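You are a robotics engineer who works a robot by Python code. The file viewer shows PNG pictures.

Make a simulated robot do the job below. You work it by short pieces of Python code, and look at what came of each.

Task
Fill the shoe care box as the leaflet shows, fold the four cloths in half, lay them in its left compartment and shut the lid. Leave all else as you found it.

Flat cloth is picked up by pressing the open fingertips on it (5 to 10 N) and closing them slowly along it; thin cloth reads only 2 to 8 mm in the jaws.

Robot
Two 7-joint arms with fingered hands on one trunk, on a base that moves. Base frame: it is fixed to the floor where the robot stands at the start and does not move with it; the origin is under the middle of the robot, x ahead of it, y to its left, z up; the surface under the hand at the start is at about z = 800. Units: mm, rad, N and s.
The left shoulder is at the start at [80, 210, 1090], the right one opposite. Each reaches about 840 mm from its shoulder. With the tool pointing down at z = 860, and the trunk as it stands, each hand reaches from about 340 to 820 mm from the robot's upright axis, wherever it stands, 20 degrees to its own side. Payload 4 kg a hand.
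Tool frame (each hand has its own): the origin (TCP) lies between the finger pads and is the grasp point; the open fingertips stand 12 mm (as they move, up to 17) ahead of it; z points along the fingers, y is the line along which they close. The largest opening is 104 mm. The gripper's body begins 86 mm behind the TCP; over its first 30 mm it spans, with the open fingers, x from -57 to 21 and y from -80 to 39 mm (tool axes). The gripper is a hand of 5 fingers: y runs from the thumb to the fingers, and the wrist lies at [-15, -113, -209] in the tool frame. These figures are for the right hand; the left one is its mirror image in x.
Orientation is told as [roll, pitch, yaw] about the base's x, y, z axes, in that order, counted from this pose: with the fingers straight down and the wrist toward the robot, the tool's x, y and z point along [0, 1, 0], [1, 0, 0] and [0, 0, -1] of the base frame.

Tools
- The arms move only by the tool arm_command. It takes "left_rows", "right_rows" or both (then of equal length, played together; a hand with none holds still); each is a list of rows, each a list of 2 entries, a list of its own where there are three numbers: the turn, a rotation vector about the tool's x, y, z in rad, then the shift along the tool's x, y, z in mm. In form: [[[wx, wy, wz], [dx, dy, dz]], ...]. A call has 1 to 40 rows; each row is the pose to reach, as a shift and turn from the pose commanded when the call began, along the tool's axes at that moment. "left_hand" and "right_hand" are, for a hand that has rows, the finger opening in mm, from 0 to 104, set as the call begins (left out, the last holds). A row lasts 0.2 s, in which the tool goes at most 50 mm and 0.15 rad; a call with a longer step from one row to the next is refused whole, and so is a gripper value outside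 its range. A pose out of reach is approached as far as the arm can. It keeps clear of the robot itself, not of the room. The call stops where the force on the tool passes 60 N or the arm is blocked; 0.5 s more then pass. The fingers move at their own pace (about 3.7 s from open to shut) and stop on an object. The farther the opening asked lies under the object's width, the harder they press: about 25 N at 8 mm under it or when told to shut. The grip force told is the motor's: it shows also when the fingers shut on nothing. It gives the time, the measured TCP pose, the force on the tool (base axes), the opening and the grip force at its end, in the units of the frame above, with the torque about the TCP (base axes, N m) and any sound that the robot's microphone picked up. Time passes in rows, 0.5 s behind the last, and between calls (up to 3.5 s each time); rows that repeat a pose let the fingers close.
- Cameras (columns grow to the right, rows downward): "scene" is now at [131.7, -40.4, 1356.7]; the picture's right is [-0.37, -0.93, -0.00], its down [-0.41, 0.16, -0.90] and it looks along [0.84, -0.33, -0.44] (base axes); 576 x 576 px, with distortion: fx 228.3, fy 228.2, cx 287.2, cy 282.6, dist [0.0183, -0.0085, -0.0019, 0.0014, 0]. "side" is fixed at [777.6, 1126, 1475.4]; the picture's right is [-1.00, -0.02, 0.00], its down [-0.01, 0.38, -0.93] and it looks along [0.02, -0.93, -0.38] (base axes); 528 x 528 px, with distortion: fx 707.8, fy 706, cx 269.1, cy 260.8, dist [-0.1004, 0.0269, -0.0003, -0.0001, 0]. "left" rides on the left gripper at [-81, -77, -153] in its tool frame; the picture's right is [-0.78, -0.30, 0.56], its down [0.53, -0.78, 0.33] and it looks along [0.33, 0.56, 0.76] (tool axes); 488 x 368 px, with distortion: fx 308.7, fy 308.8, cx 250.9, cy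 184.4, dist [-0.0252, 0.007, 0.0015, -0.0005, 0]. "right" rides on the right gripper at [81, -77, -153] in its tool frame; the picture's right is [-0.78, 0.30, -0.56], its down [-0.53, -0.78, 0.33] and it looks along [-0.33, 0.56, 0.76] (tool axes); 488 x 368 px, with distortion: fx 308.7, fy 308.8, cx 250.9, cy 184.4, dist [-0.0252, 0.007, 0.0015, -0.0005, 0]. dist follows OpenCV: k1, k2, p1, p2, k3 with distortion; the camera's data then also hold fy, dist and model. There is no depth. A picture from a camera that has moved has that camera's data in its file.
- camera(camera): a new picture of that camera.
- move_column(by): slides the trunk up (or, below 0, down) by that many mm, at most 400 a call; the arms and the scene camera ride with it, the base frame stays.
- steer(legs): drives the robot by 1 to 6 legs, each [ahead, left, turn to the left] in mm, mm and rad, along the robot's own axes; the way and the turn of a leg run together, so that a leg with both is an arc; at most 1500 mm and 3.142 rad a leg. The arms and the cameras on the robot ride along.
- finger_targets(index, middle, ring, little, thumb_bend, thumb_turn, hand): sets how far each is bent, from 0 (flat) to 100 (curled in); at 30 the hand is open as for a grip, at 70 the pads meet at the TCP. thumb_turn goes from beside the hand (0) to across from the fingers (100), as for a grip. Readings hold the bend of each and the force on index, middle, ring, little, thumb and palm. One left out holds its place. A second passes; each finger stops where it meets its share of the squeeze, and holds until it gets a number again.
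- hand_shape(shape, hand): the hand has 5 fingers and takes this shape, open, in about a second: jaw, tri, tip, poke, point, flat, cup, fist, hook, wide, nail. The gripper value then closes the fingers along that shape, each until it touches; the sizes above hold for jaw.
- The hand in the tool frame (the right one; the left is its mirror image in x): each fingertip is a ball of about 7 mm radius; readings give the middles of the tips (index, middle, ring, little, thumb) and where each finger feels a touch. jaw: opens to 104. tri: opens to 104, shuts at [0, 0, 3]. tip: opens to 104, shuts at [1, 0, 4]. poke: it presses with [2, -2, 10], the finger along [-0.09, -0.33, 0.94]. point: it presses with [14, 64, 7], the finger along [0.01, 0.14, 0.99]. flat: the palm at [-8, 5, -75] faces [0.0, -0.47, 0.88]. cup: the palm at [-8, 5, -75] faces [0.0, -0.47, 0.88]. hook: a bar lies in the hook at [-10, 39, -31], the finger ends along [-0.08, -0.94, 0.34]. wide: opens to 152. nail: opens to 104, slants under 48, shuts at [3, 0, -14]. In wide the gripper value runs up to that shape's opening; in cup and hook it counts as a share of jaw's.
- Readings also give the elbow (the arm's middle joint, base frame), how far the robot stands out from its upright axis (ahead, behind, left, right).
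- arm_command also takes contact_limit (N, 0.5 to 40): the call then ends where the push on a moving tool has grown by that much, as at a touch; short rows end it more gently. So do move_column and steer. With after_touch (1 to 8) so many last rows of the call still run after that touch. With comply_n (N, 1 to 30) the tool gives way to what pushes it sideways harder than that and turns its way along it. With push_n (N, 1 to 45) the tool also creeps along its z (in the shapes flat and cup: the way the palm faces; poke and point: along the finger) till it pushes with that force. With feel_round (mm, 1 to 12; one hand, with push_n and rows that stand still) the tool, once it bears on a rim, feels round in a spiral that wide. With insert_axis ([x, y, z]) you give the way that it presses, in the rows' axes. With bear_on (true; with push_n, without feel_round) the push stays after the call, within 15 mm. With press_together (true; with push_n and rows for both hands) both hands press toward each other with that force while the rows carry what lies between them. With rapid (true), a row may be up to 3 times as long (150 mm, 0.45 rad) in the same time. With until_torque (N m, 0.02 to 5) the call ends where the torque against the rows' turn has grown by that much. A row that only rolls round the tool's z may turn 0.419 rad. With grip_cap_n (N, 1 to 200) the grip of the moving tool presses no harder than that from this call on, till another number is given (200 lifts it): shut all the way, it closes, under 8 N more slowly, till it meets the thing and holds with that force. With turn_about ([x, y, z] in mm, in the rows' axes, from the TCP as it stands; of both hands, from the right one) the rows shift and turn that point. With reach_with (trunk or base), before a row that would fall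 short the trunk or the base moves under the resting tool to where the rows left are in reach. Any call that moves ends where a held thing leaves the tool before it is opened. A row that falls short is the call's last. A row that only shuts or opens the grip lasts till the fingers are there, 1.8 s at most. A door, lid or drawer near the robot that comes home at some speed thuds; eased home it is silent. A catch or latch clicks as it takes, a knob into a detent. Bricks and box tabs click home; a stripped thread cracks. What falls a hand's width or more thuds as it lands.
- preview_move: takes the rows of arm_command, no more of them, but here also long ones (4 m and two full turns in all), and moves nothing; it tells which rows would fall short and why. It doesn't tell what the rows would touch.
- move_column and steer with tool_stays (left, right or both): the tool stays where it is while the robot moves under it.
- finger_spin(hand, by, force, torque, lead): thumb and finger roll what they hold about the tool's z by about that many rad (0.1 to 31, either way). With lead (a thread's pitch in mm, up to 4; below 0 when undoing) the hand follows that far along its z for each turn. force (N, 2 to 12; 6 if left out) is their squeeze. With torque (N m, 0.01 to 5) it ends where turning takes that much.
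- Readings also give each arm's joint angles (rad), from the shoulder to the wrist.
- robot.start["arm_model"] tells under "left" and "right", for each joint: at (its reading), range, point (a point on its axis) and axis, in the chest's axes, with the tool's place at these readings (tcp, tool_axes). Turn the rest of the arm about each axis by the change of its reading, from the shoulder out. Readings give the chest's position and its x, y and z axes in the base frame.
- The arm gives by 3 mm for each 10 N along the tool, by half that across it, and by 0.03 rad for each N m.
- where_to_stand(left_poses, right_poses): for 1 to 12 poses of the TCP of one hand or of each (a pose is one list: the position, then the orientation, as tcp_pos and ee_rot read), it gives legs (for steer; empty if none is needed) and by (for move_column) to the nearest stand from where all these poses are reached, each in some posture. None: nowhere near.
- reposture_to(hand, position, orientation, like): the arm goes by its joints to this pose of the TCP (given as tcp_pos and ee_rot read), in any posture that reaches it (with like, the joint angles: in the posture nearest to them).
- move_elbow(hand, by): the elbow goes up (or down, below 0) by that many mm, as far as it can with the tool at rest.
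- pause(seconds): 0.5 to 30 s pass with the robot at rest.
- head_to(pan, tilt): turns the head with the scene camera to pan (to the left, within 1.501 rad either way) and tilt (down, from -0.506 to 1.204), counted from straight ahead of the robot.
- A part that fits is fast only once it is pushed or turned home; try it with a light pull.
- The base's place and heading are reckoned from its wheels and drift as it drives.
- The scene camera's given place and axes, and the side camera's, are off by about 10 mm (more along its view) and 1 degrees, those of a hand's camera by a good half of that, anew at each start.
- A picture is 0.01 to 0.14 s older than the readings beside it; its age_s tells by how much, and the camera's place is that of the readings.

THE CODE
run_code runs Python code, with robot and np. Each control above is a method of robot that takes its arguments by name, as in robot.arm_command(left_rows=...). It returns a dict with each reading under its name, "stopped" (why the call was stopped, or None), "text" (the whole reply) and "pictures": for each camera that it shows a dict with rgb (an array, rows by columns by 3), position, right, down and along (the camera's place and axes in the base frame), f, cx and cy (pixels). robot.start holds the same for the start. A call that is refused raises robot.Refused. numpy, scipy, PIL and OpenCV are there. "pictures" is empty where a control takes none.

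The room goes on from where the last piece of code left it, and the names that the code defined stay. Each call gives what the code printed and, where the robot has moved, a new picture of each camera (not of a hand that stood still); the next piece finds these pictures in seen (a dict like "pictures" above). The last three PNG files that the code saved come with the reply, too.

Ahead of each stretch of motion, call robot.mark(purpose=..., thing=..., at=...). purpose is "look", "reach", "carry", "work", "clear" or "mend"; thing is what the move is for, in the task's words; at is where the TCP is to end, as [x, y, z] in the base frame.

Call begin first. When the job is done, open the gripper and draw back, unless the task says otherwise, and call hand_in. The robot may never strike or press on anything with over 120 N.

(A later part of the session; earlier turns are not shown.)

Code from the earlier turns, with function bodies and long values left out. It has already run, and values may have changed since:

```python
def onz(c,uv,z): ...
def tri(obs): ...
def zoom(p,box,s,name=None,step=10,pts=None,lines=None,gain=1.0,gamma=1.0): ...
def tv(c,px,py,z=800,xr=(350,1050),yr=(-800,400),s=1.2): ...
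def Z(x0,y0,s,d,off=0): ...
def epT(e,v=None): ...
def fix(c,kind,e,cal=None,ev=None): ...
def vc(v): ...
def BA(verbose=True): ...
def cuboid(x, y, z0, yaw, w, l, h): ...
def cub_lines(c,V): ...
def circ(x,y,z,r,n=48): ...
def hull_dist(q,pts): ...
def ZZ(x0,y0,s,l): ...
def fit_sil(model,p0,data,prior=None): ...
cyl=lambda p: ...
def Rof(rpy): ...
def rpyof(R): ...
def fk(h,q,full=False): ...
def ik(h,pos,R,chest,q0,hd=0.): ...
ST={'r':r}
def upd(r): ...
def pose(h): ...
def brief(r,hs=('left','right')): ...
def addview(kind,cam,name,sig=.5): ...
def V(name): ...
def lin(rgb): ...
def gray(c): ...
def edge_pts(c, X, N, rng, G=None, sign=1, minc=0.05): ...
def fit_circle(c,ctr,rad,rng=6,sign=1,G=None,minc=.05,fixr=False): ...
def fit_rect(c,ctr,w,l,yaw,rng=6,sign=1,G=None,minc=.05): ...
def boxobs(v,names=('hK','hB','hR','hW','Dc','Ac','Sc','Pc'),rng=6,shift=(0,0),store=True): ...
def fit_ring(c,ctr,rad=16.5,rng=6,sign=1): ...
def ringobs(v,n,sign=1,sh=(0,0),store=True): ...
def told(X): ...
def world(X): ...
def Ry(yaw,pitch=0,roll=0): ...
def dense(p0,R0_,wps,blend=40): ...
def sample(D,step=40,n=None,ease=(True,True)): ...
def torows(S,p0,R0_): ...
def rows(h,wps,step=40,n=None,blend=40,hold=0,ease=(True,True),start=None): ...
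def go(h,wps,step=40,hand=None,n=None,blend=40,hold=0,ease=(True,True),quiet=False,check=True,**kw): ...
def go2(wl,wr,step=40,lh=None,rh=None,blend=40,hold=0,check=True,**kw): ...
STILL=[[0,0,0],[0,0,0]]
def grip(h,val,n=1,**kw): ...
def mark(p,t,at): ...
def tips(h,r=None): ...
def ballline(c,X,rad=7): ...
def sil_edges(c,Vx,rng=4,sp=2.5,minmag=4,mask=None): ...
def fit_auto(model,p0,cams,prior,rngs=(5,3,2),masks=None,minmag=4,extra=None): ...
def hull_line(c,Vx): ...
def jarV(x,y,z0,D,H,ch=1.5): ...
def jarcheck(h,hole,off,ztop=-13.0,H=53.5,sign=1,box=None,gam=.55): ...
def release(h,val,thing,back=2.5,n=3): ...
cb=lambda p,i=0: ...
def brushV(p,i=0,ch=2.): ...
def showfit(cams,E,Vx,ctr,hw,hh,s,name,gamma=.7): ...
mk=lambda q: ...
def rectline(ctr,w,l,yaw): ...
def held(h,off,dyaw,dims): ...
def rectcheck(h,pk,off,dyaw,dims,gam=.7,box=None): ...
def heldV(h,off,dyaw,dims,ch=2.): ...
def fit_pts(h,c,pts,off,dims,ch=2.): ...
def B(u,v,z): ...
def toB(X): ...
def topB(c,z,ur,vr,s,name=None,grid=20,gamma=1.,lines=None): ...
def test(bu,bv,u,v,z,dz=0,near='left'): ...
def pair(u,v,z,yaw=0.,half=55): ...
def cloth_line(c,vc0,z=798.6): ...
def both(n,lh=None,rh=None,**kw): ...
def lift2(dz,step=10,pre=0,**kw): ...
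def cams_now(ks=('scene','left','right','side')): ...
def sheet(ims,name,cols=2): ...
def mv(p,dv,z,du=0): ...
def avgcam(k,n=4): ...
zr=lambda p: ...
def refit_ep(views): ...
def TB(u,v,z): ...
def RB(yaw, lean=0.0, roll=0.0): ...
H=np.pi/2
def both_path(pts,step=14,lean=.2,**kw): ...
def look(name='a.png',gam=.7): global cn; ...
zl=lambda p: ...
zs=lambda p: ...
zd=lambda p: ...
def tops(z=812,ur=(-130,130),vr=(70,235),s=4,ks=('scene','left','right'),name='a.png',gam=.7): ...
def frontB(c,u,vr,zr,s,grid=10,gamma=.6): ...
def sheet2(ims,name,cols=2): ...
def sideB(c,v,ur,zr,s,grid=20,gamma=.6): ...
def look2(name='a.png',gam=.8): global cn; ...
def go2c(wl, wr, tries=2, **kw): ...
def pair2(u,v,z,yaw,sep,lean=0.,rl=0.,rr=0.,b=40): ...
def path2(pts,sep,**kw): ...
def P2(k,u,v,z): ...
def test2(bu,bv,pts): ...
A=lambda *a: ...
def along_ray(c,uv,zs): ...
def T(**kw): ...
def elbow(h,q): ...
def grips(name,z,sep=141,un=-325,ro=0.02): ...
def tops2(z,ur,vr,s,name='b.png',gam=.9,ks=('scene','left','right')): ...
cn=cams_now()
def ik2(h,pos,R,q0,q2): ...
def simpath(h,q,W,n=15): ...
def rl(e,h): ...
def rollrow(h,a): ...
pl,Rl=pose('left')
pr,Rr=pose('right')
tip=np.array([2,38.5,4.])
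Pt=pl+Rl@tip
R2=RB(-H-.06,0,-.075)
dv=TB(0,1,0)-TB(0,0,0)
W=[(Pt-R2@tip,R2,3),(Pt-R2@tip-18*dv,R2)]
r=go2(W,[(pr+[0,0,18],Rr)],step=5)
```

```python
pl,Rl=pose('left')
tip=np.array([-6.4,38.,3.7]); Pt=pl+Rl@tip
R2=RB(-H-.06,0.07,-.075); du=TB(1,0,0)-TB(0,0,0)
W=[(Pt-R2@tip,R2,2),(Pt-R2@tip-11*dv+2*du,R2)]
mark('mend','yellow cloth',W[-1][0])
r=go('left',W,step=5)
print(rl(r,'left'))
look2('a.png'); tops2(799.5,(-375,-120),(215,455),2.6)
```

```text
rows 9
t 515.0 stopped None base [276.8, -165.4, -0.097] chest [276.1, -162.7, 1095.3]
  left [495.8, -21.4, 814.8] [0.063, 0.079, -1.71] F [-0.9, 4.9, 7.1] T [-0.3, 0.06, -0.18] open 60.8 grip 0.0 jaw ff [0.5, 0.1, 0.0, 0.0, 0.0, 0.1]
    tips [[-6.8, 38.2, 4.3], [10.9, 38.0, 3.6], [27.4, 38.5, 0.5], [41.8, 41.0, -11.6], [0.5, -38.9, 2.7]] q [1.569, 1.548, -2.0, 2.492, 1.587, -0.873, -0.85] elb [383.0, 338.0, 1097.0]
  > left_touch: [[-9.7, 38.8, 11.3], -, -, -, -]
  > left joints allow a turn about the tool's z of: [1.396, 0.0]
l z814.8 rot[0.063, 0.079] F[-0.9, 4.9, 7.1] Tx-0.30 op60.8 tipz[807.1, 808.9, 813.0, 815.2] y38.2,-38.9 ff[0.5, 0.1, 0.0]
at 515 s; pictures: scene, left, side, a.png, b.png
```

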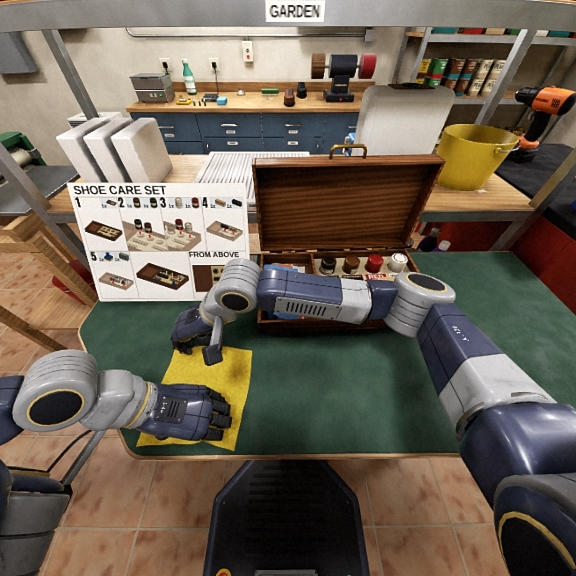

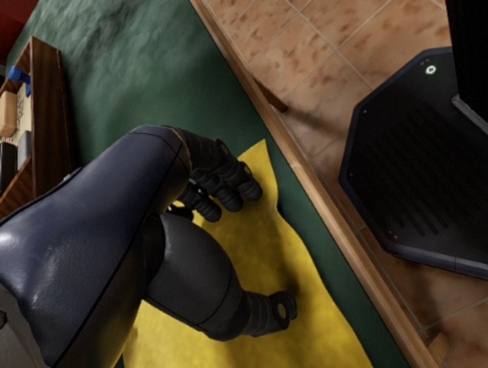

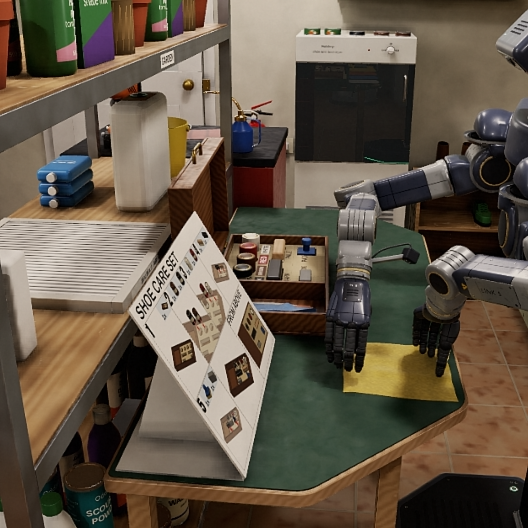

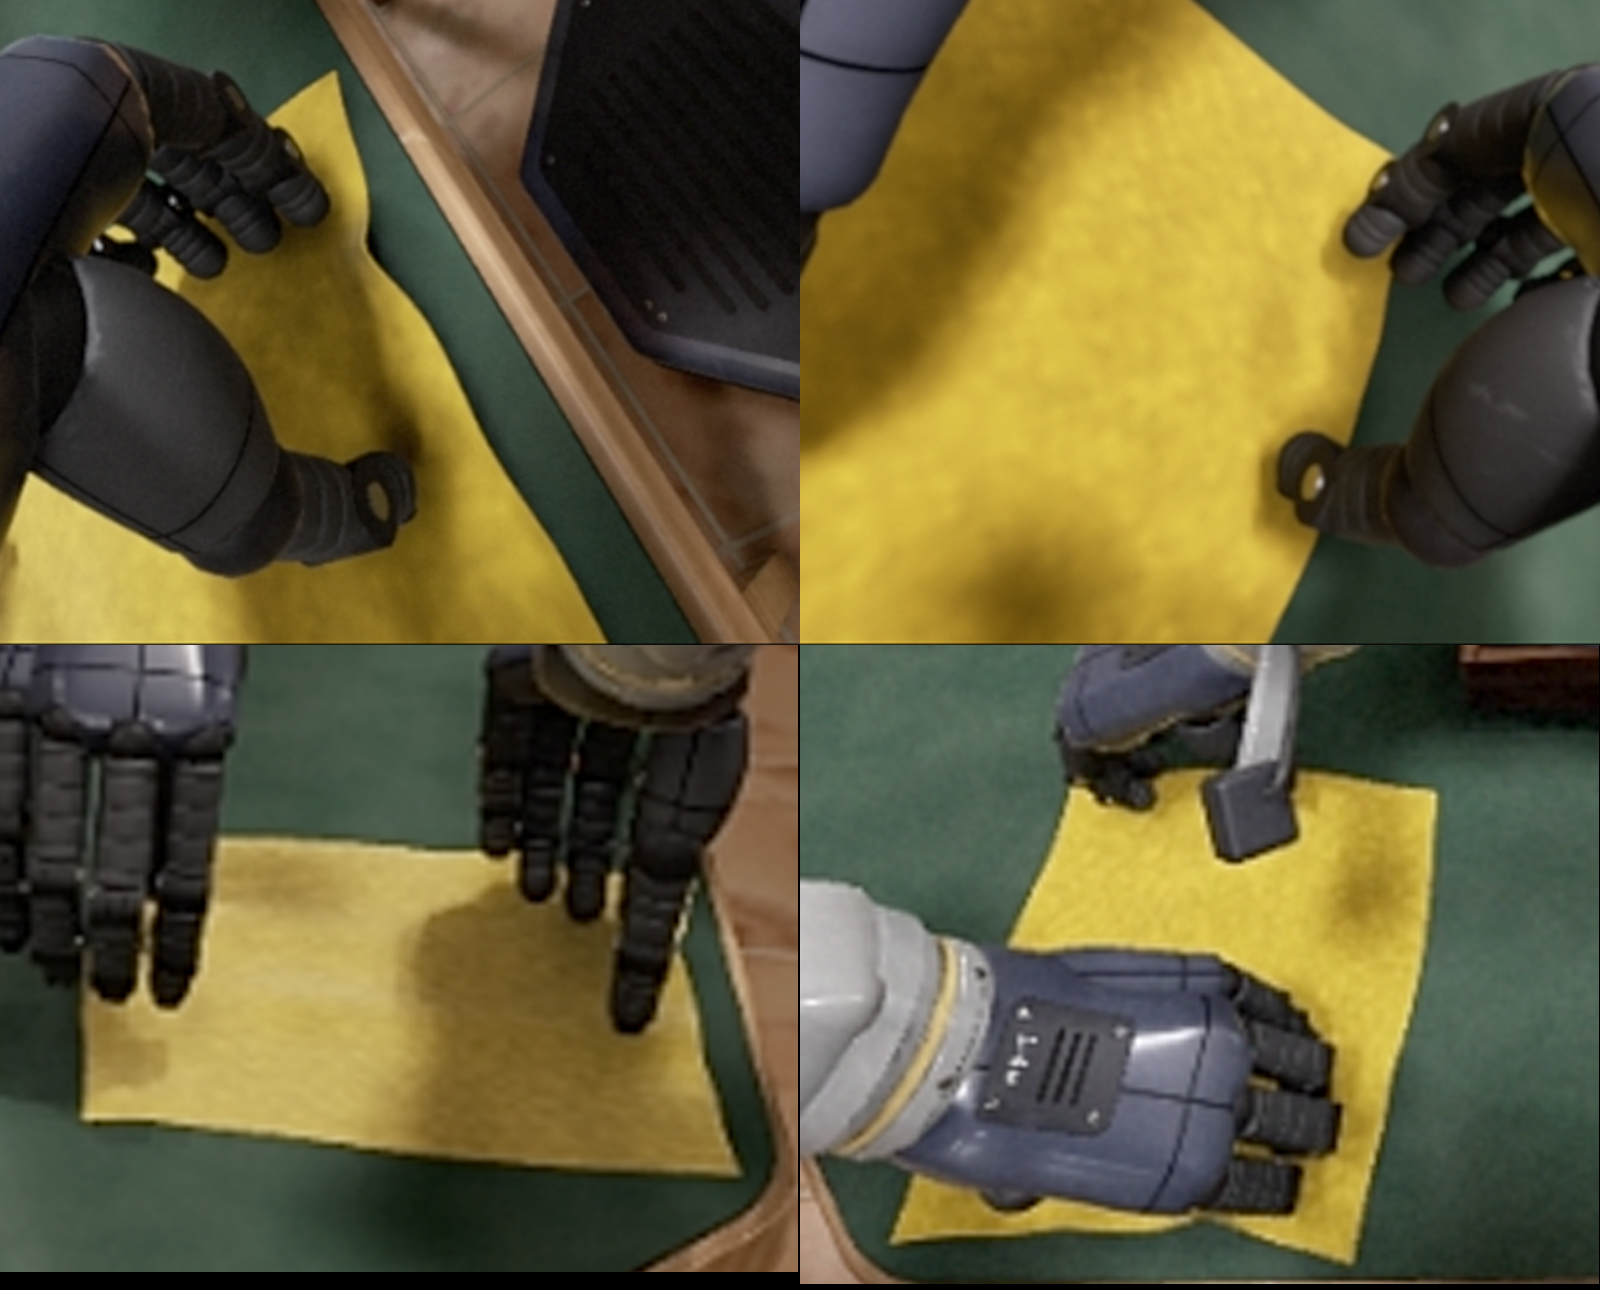

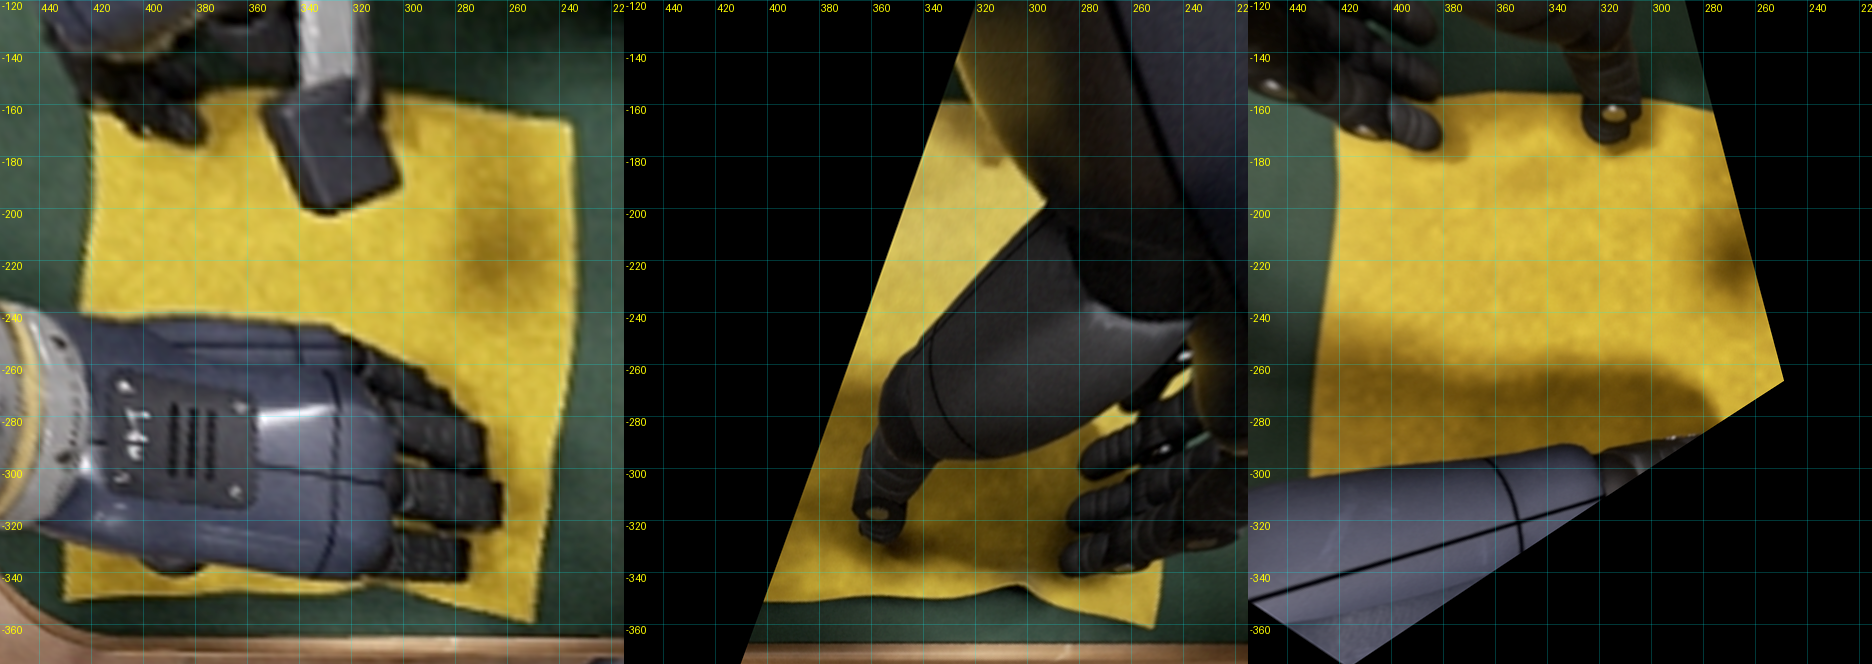

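```python
pl,Rl=pose('left'); YW=-0.055; NL=(-324,337)
mark('reach','yellow cloth',TB(NL[0],NL[1],813))
r=go('left',[(pl+[0,0,11],Rl)],n=2,quiet=True)
r=go('left',[(TB(NL[0],NL[1],824),RB(-H+YW,0,0.0),4),(TB(NL[0],NL[1],815),RB(-H+YW,0,0.0))],step=5,hand=30)
print(rl(r,'left'))
look2('a.png'); tops2(799.5,(-375,-120),(215,455),2.6)
```

```text
rows 11
t 518.6 stopped None base [276.9, -165.4, -0.097] chest [276.4, -163.2, 1093.9]
  left [501.0, -5.2, 815.0] [-0.002, 0.002, -1.714] F [-0.9, 0.3, 0.5] T [-0.01, -0.16, 0.08] open 31.8 grip 0.1 jaw ff [0.0, 0.0, 0.1, 0.1, 0.1, 0.1]
    tips [[-6.4, 21.2, 4.2], [11.5, 22.4, 4.2], [27.2, 22.5, -0.2], [41.5, 25.4, -12.1], [0.0, -23.3, 3.3]] q [1.669, 1.531, -1.967, 2.386, 1.833, -0.965, -1.107] elb [353.0, 337.0, 1089.0]
  > left joints allow a turn about the tool's z of: [1.571, -0.349]
l z815.0 rot[-0.002, 0.002] F[-0.9, 0.3, 0.5] Tx-0.01 op31.8 tipz[810.8, 810.7, 815.1, 811.7] y21.2,-23.3 ff[0.0, 0.0, 0.1]
at 519 s; pictures: scene, left, side, a.png, b.png
```

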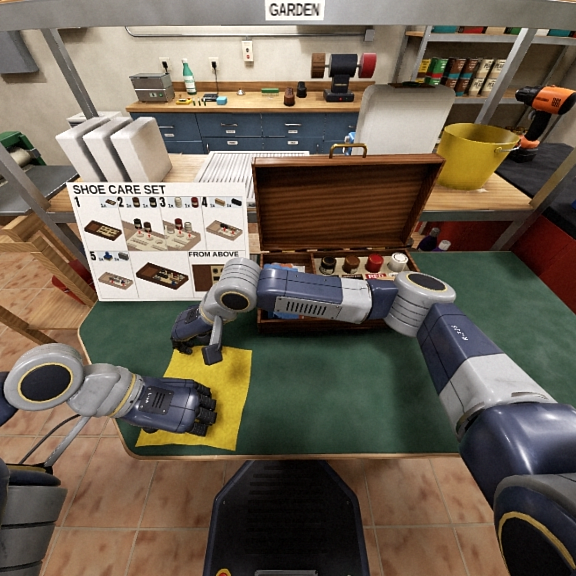

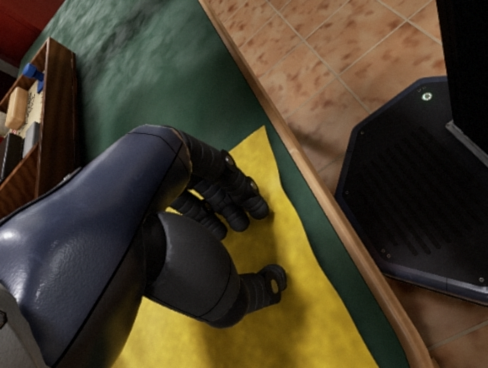

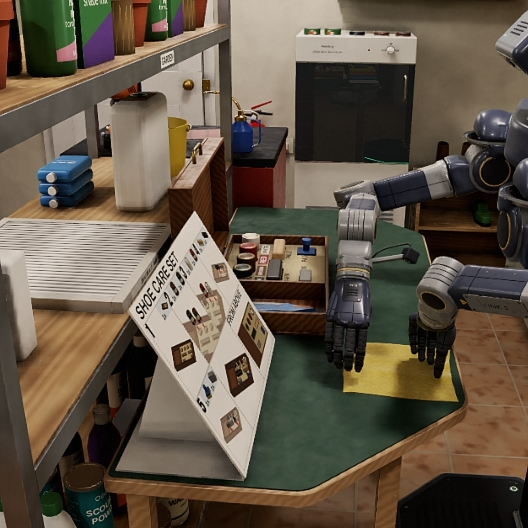

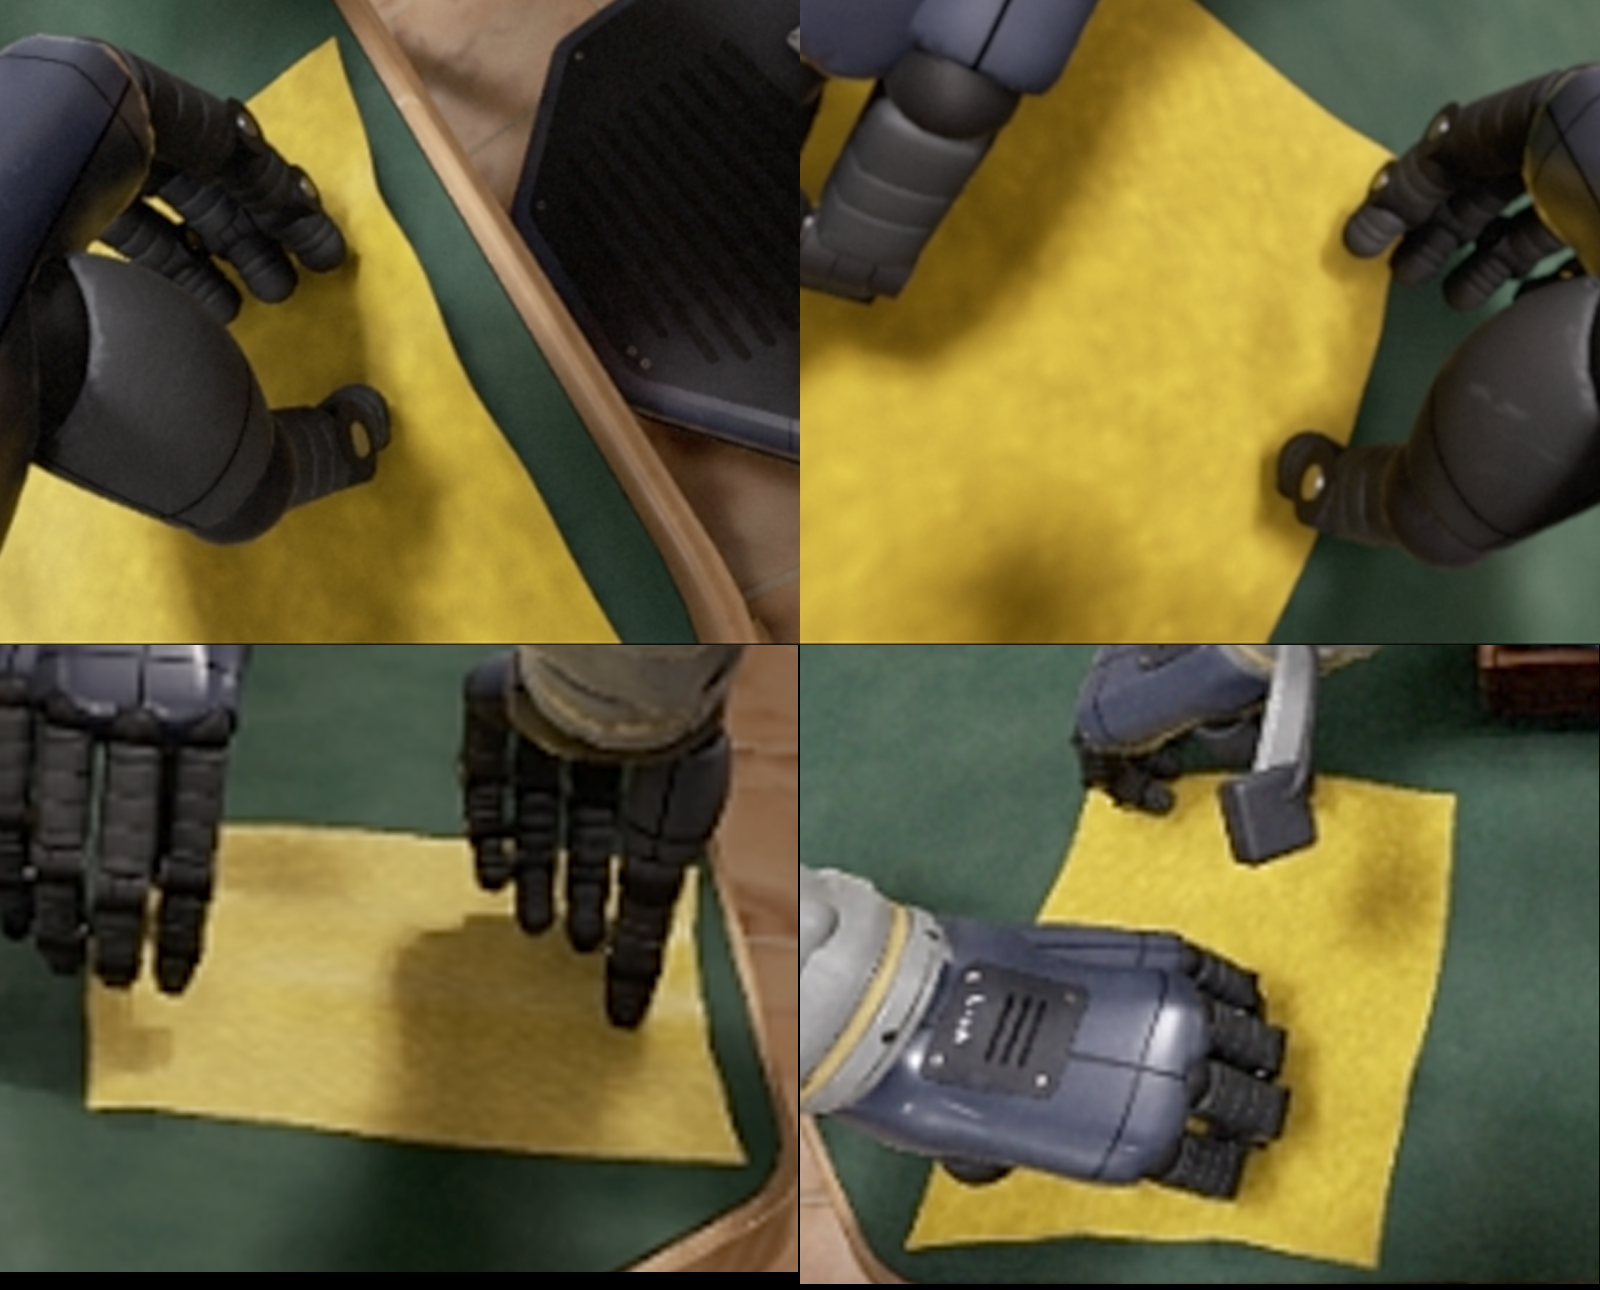

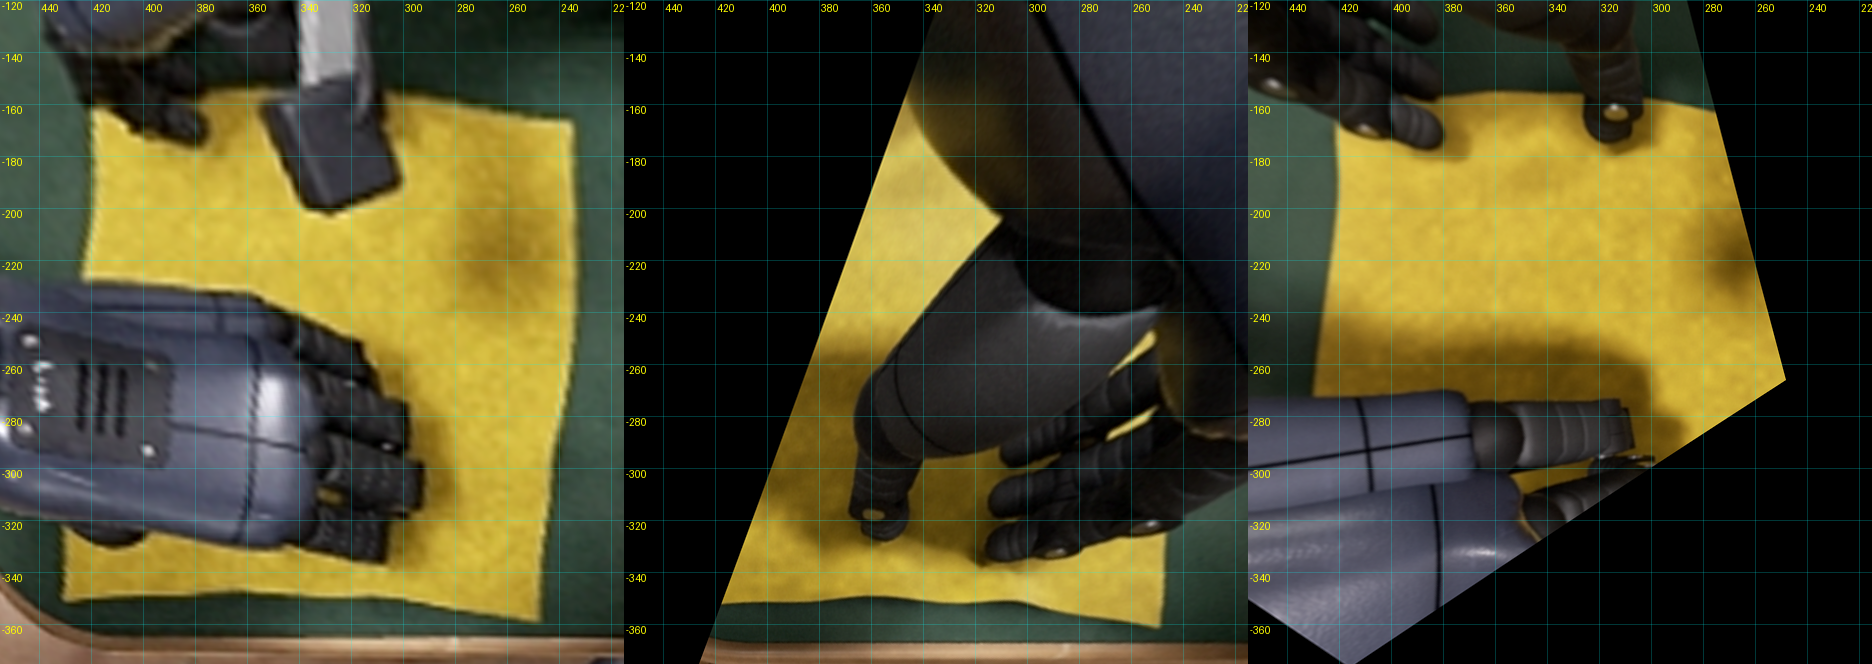

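```python
mark('work','yellow cloth',TB(NL[0],NL[1],812))
r=upd(robot.arm_command(left_rows=[STILL]*5,push_n=8)); print(rl(r,'left'))
r=upd(robot.arm_command(left_rows=[STILL]*6,left_hand=13,push_n=8)); print(r['stopped'],rl(r,'left'))
look2('a.png'); tops2(799.5,(-375,-120),(215,455),2.6)
```

```text
l z811.3 rot[-0.004, -0.003] F[-2.1, -3.0, 6.7] Tx0.02 op27.8 tipz[807.7, 808.2, 811.5, 808.6] y21.2,-17.0 ff[0.0, 0.0, 0.2]
stopped in row 6 (left hand): the held thing left the tool; the commanded pose is now the measured one l z811.5 rot[-0.005, -0.007] F[0.0, 0.4, 5.9] Tx0.07 op12.0 tipz[808.6, 807.0, 811.6, 809.2] y10.1,-13.4 ff[0.0, 0.0, 0.3]
at 522 s; pictures: scene, left, side, a.png, b.png
```

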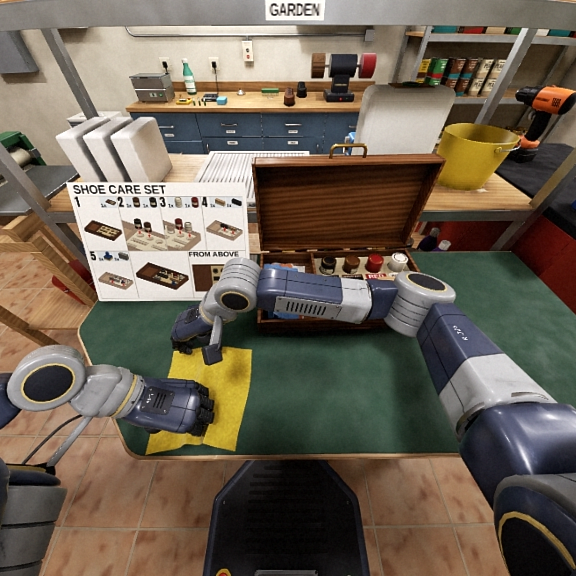

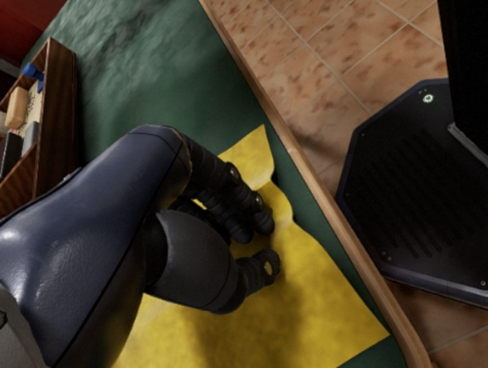

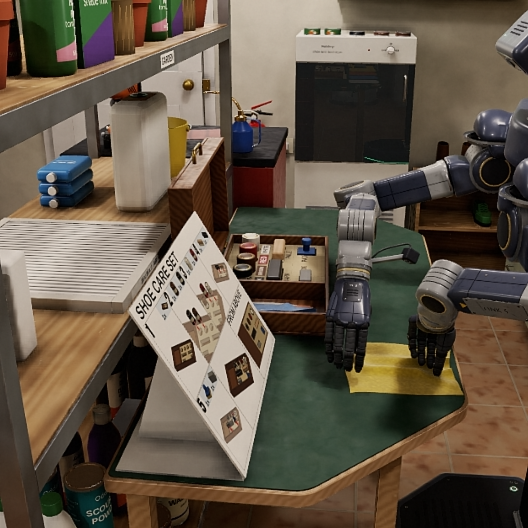

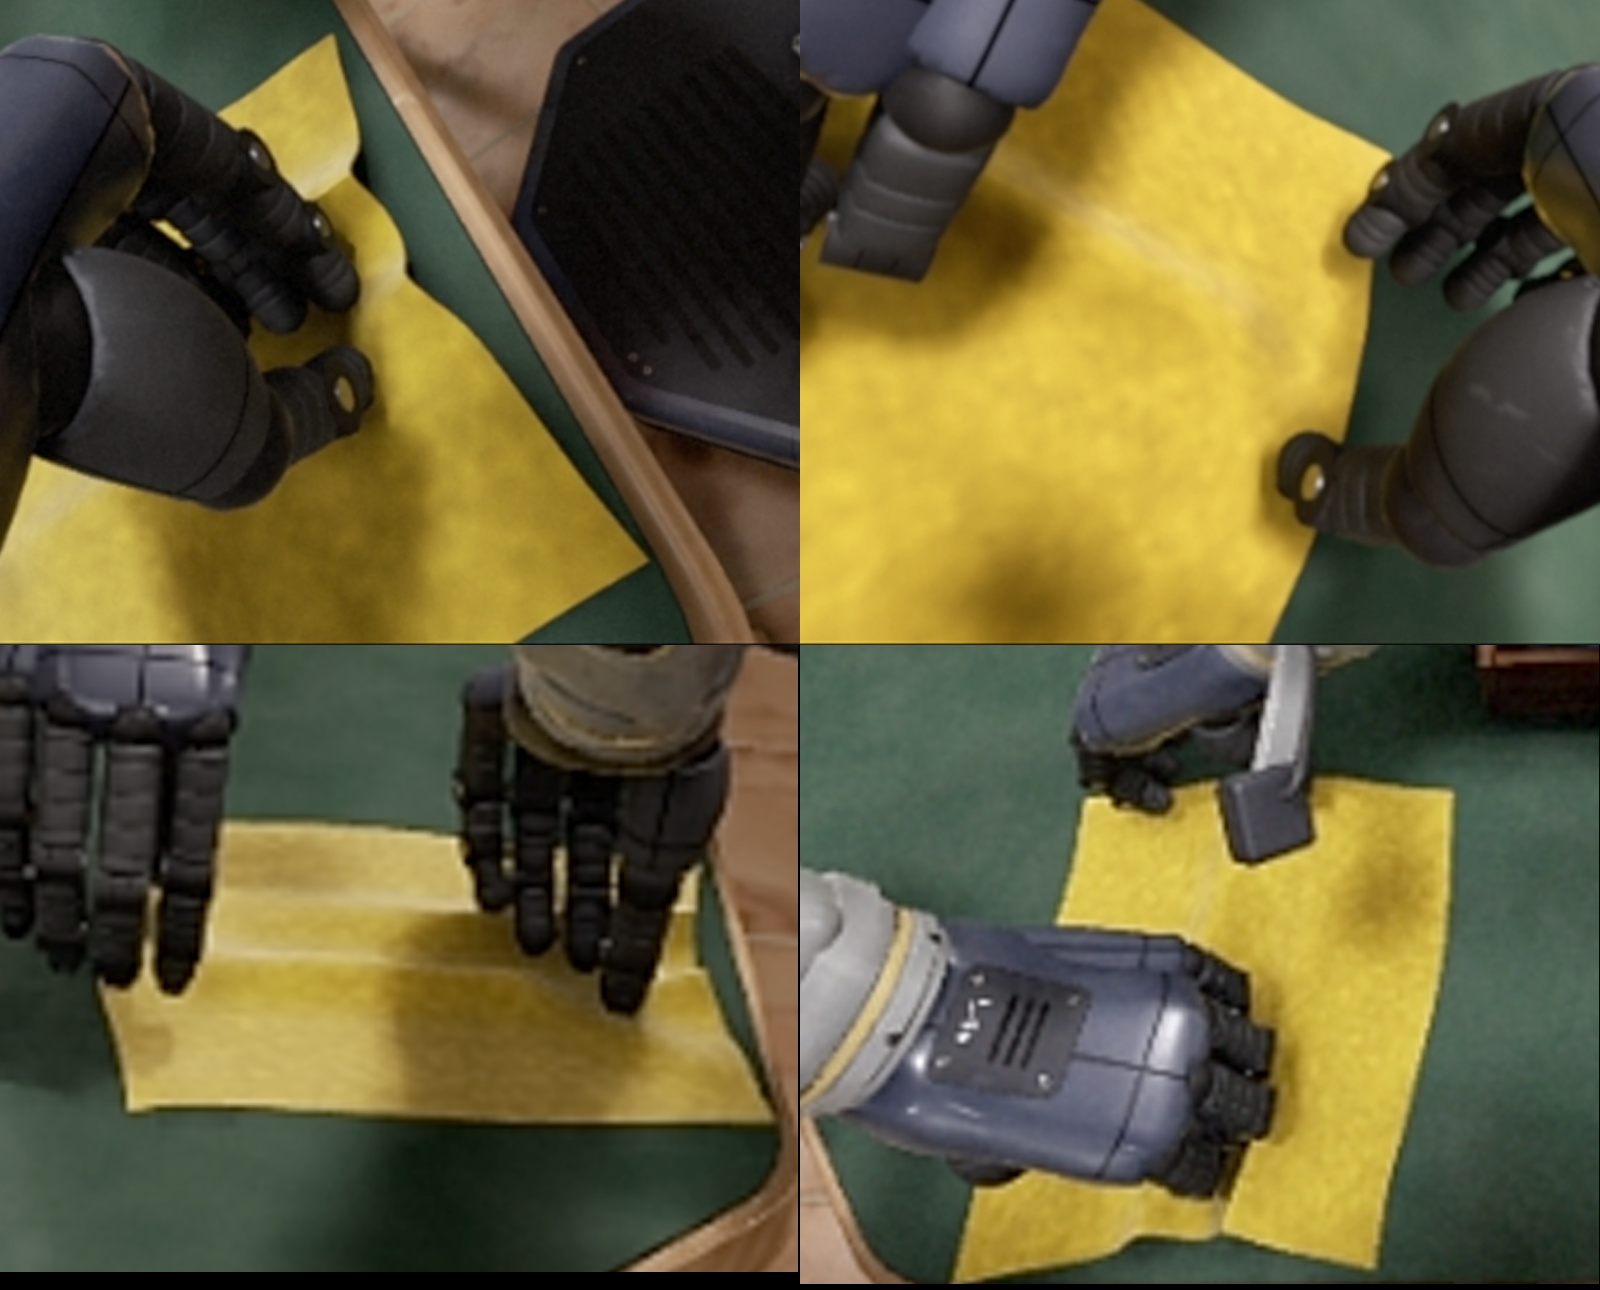

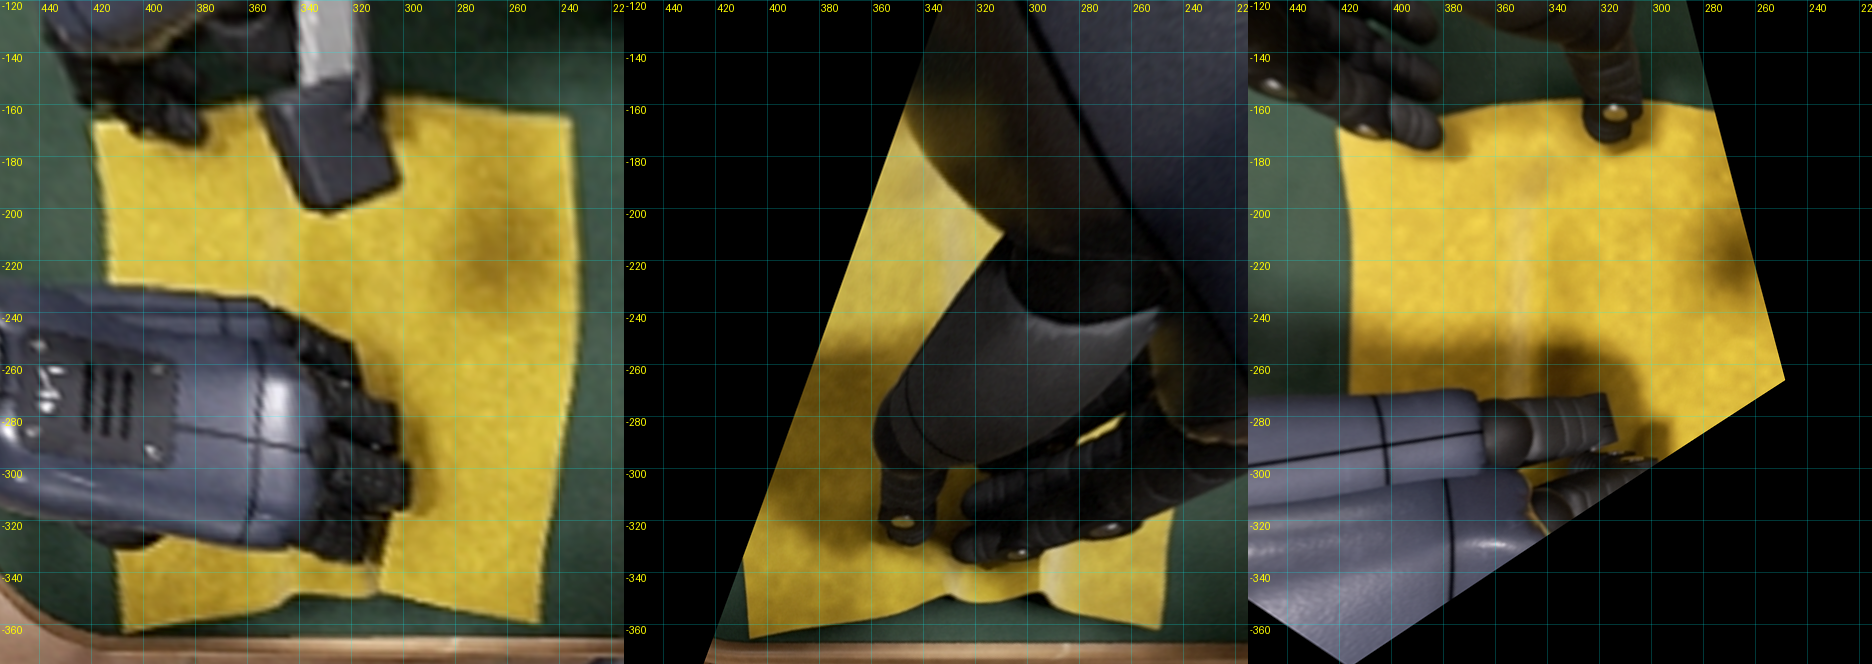

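```python
pl,Rl=pose('left')
mark('mend','yellow cloth',TB(-326,323,828))
r=go('left',[(pl+[0,0,18],Rl,4),(TB(-326,323,829),RB(-H+YW,0,-0.015))],step=7)
print(rl(r,'left'))
look2('a.png'); tops2(808,(-375,-240),(235,425),3.2)
```

```text
rows 7
t 523.8 stopped None base [276.8, -165.4, -0.099] chest [276.4, -163.2, 1093.9]
  left [497.2, -19.3, 828.0] [-0.002, 0.019, -1.712] F [-0.2, 0.0, 0.2] T [-0.05, -0.07, -0.13] open 12.6 grip 0.2 jaw ff [0.0, 0.1, 0.0, 0.1, 0.0, 0.1]
    tips [[-5.8, 14.0, 3.8], [10.9, 14.1, 3.9], [26.1, 14.4, -0.1], [42.3, 15.9, -12.0], [-0.3, -15.6, 3.1]] q [1.604, 1.552, -1.909, 2.44, 1.81, -0.951, -0.969] elb [372.0, 338.0, 1095.0]
  > left joints allow a turn about the tool's z of: [1.396, -0.175]
l z828.0 rot[-0.002, 0.019] F[-0.2, 0.0, 0.2] Tx-0.05 op12.6 tipz[823.9, 823.8, 827.8, 825.2] y14.0,-15.6 ff[0.0, 0.1, 0.0]
at 524 s; pictures: scene, left, side, a.png, b.png
```

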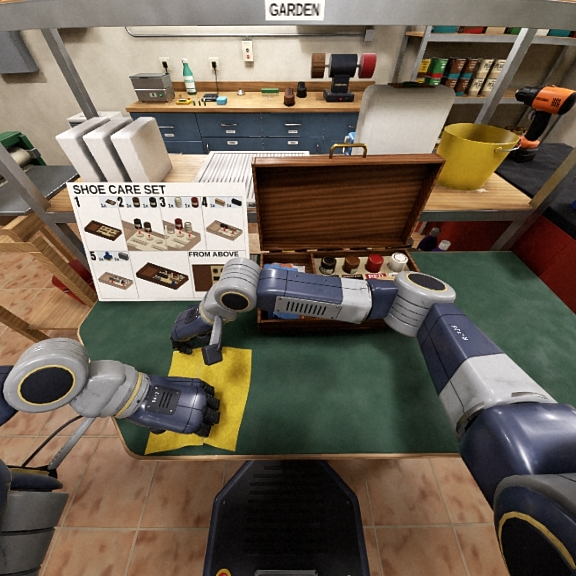

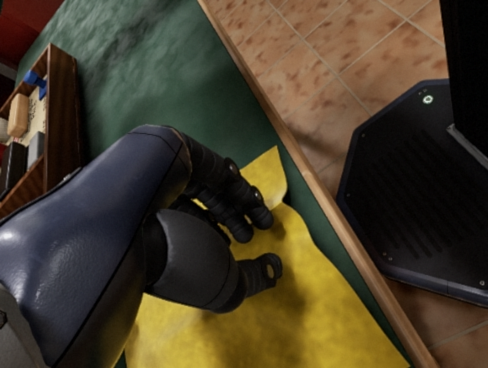

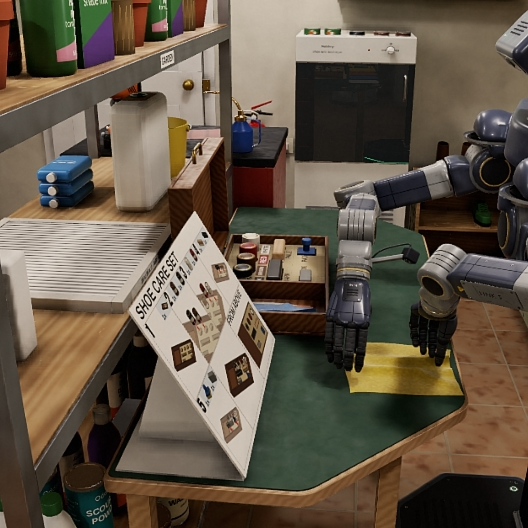

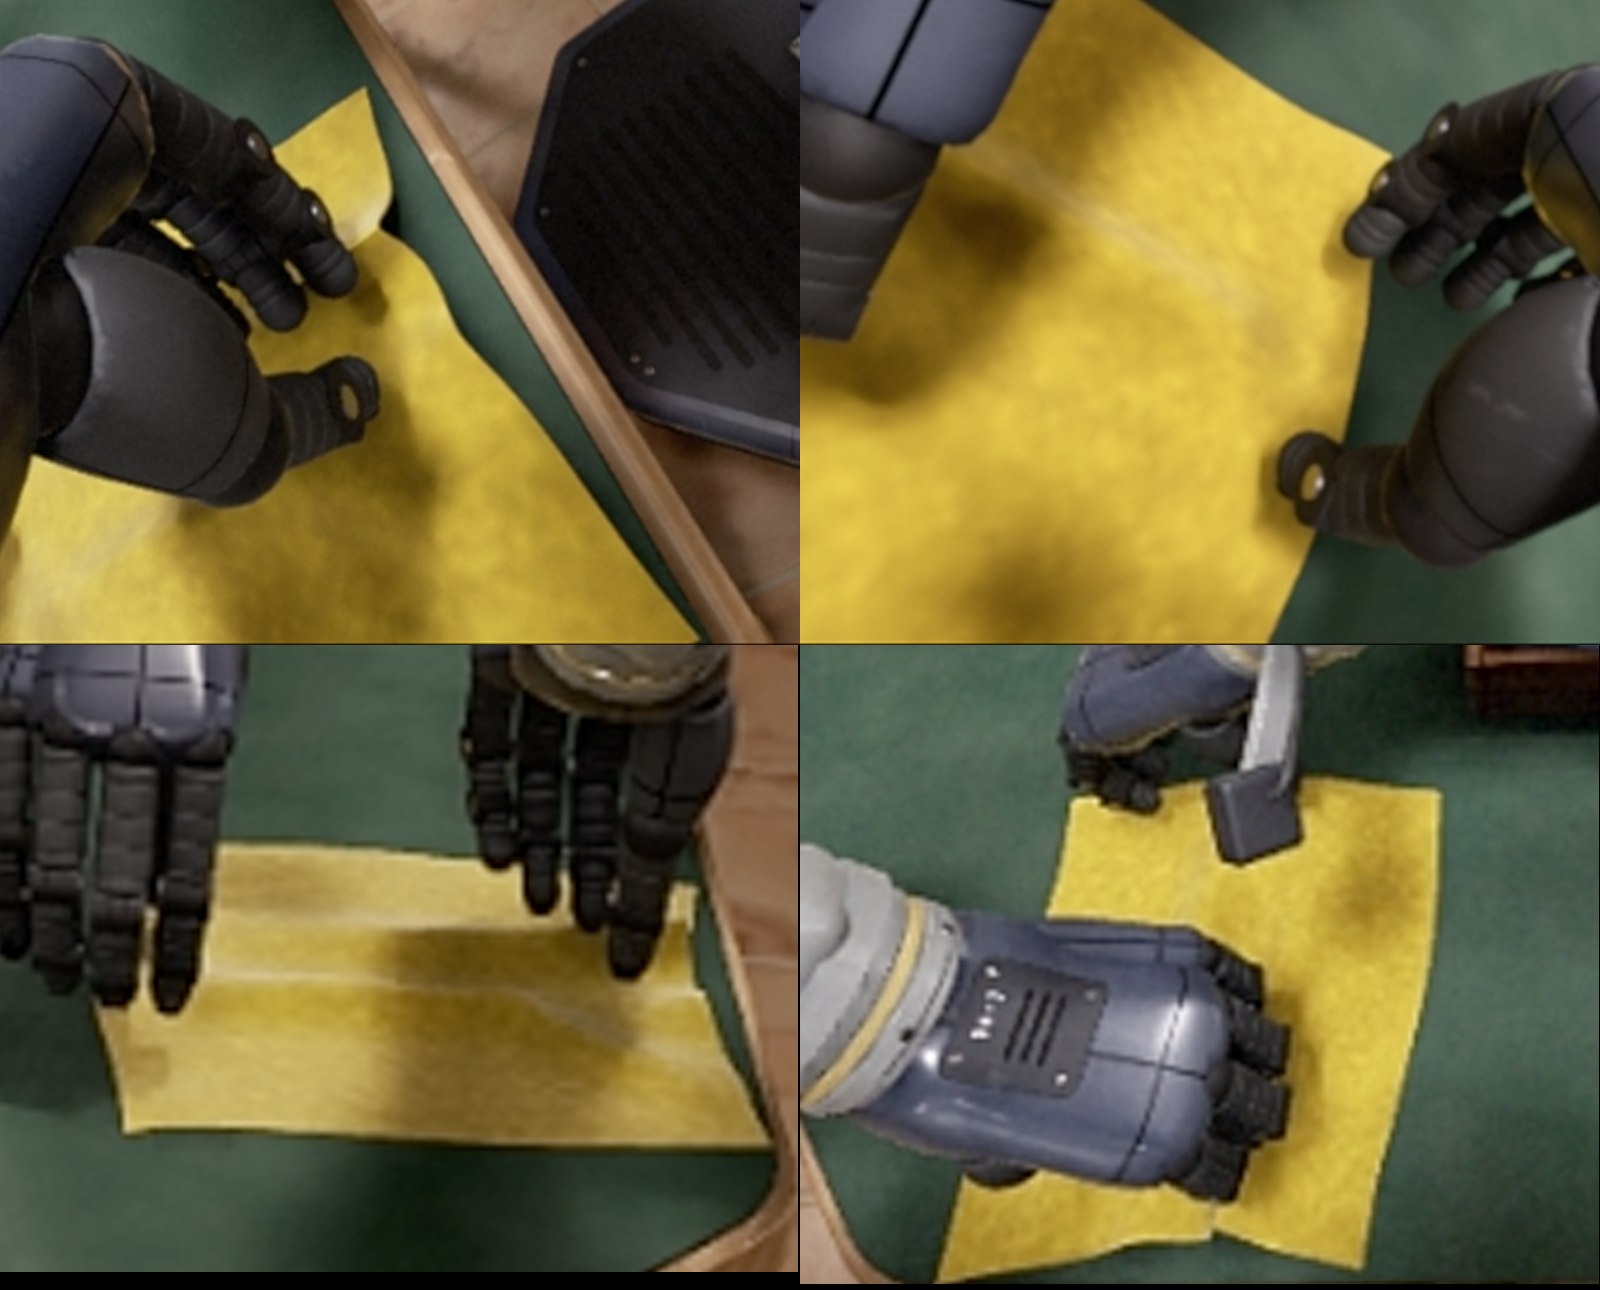

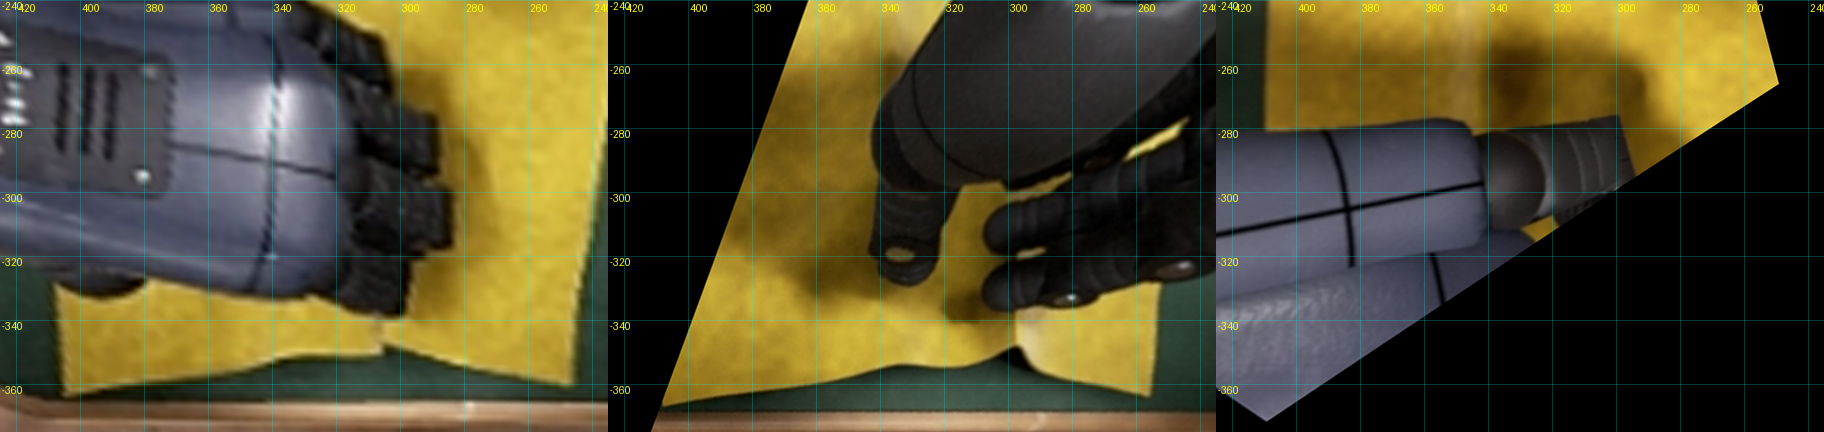

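```python
def at_tip(P,R,tip): return (P-R@np.array(tip),R)
th=(0,-23.3,3.2); R1=RB(-H+YW,0,0.11)
mark('mend','yellow cloth',TB(-327,335,814))
r=go('left',[at_tip(TB(-327,335,824),R1,th)+(3,),at_tip(TB(-327,335,810.5),R1,th)],step=5,hand=31)
print(rl(r,'left'))
r=upd(robot.arm_command(left_rows=[STILL]*3,push_n=7)); print(rl(r,'left'))
pl,Rl=pose('left'); print('thumb',np.round(toB(world(pl+Rl@np.array(r['left_fingertips'][4]))),1))
dl=Rl.T@(25*dv+2*du)
r=upd(robot.arm_command(left_rows=[[[0,0,0],list(dl*s)] for s in (.06,.2,.38,.58,.78,.93,1)],push_n=7)); print(r['stopped'],rl(r,'left'))
pl,Rl=pose('left'); print('thumb',np.round(toB(world(pl+Rl@np.array(r['left_fingertips'][4]))),1))
look2('a.png'); tops2(799.5,(-375,-120),(215,455),2.6)
```

```text
rows 14
t 526.9 stopped None base [276.9, -165.4, -0.099] chest [276.4, -163.2, 1093.4]
  left [495.5, -28.5, 815.6] [0.007, -0.11, -1.714] F [-1.6, -0.8, 1.3] T [0.23, -0.33, 0.08] open 29.4 grip 0.1 jaw ff [0.0, 0.1, 0.1, 0.0, 0.0, 0.0]
    tips [[-6.2, 22.8, 4.4], [11.3, 22.3, 3.4], [27.0, 22.7, -0.1], [42.7, 24.2, -12.4], [-0.7, -23.1, 3.2]] q [1.702, 1.452, -2.014, 2.382, 1.857, -0.942, -1.173] elb [343.0, 335.0, 1066.0]
  > left joints allow a turn about the tool's z of: [1.571, -0.349]
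l z815.6 rot[0.007, -0.11] F[-1.6, -0.8, 1.3] Tx0.23 op29.4 tipz[813.7, 814.7, 818.4, 809.9] y22.8,-23.1 ff[0.0, 0.1, 0.0]
l z814.7 rot[0.009, -0.106] F[-0.3, 0.7, 8.2] Tx0.36 op30.8 tipz[812.7, 813.8, 817.4, 809.2] y22.8,-22.6 ff[0.0, 0.0, 0.9]
thumb [-325.7  334.8  809.2]
None l z813.1 rot[0.005, -0.113] F[-1.3, -6.8, 8.7] Tx0.14 op31.6 tipz[811.3, 812.0, 815.9, 808.5] y22.8,-18.8 ff[0.0, 0.0, 6.6]
thumb [-326.9  352.1  808.5]
at 531 s; pictures: scene, left, side, a.png, b.png
```

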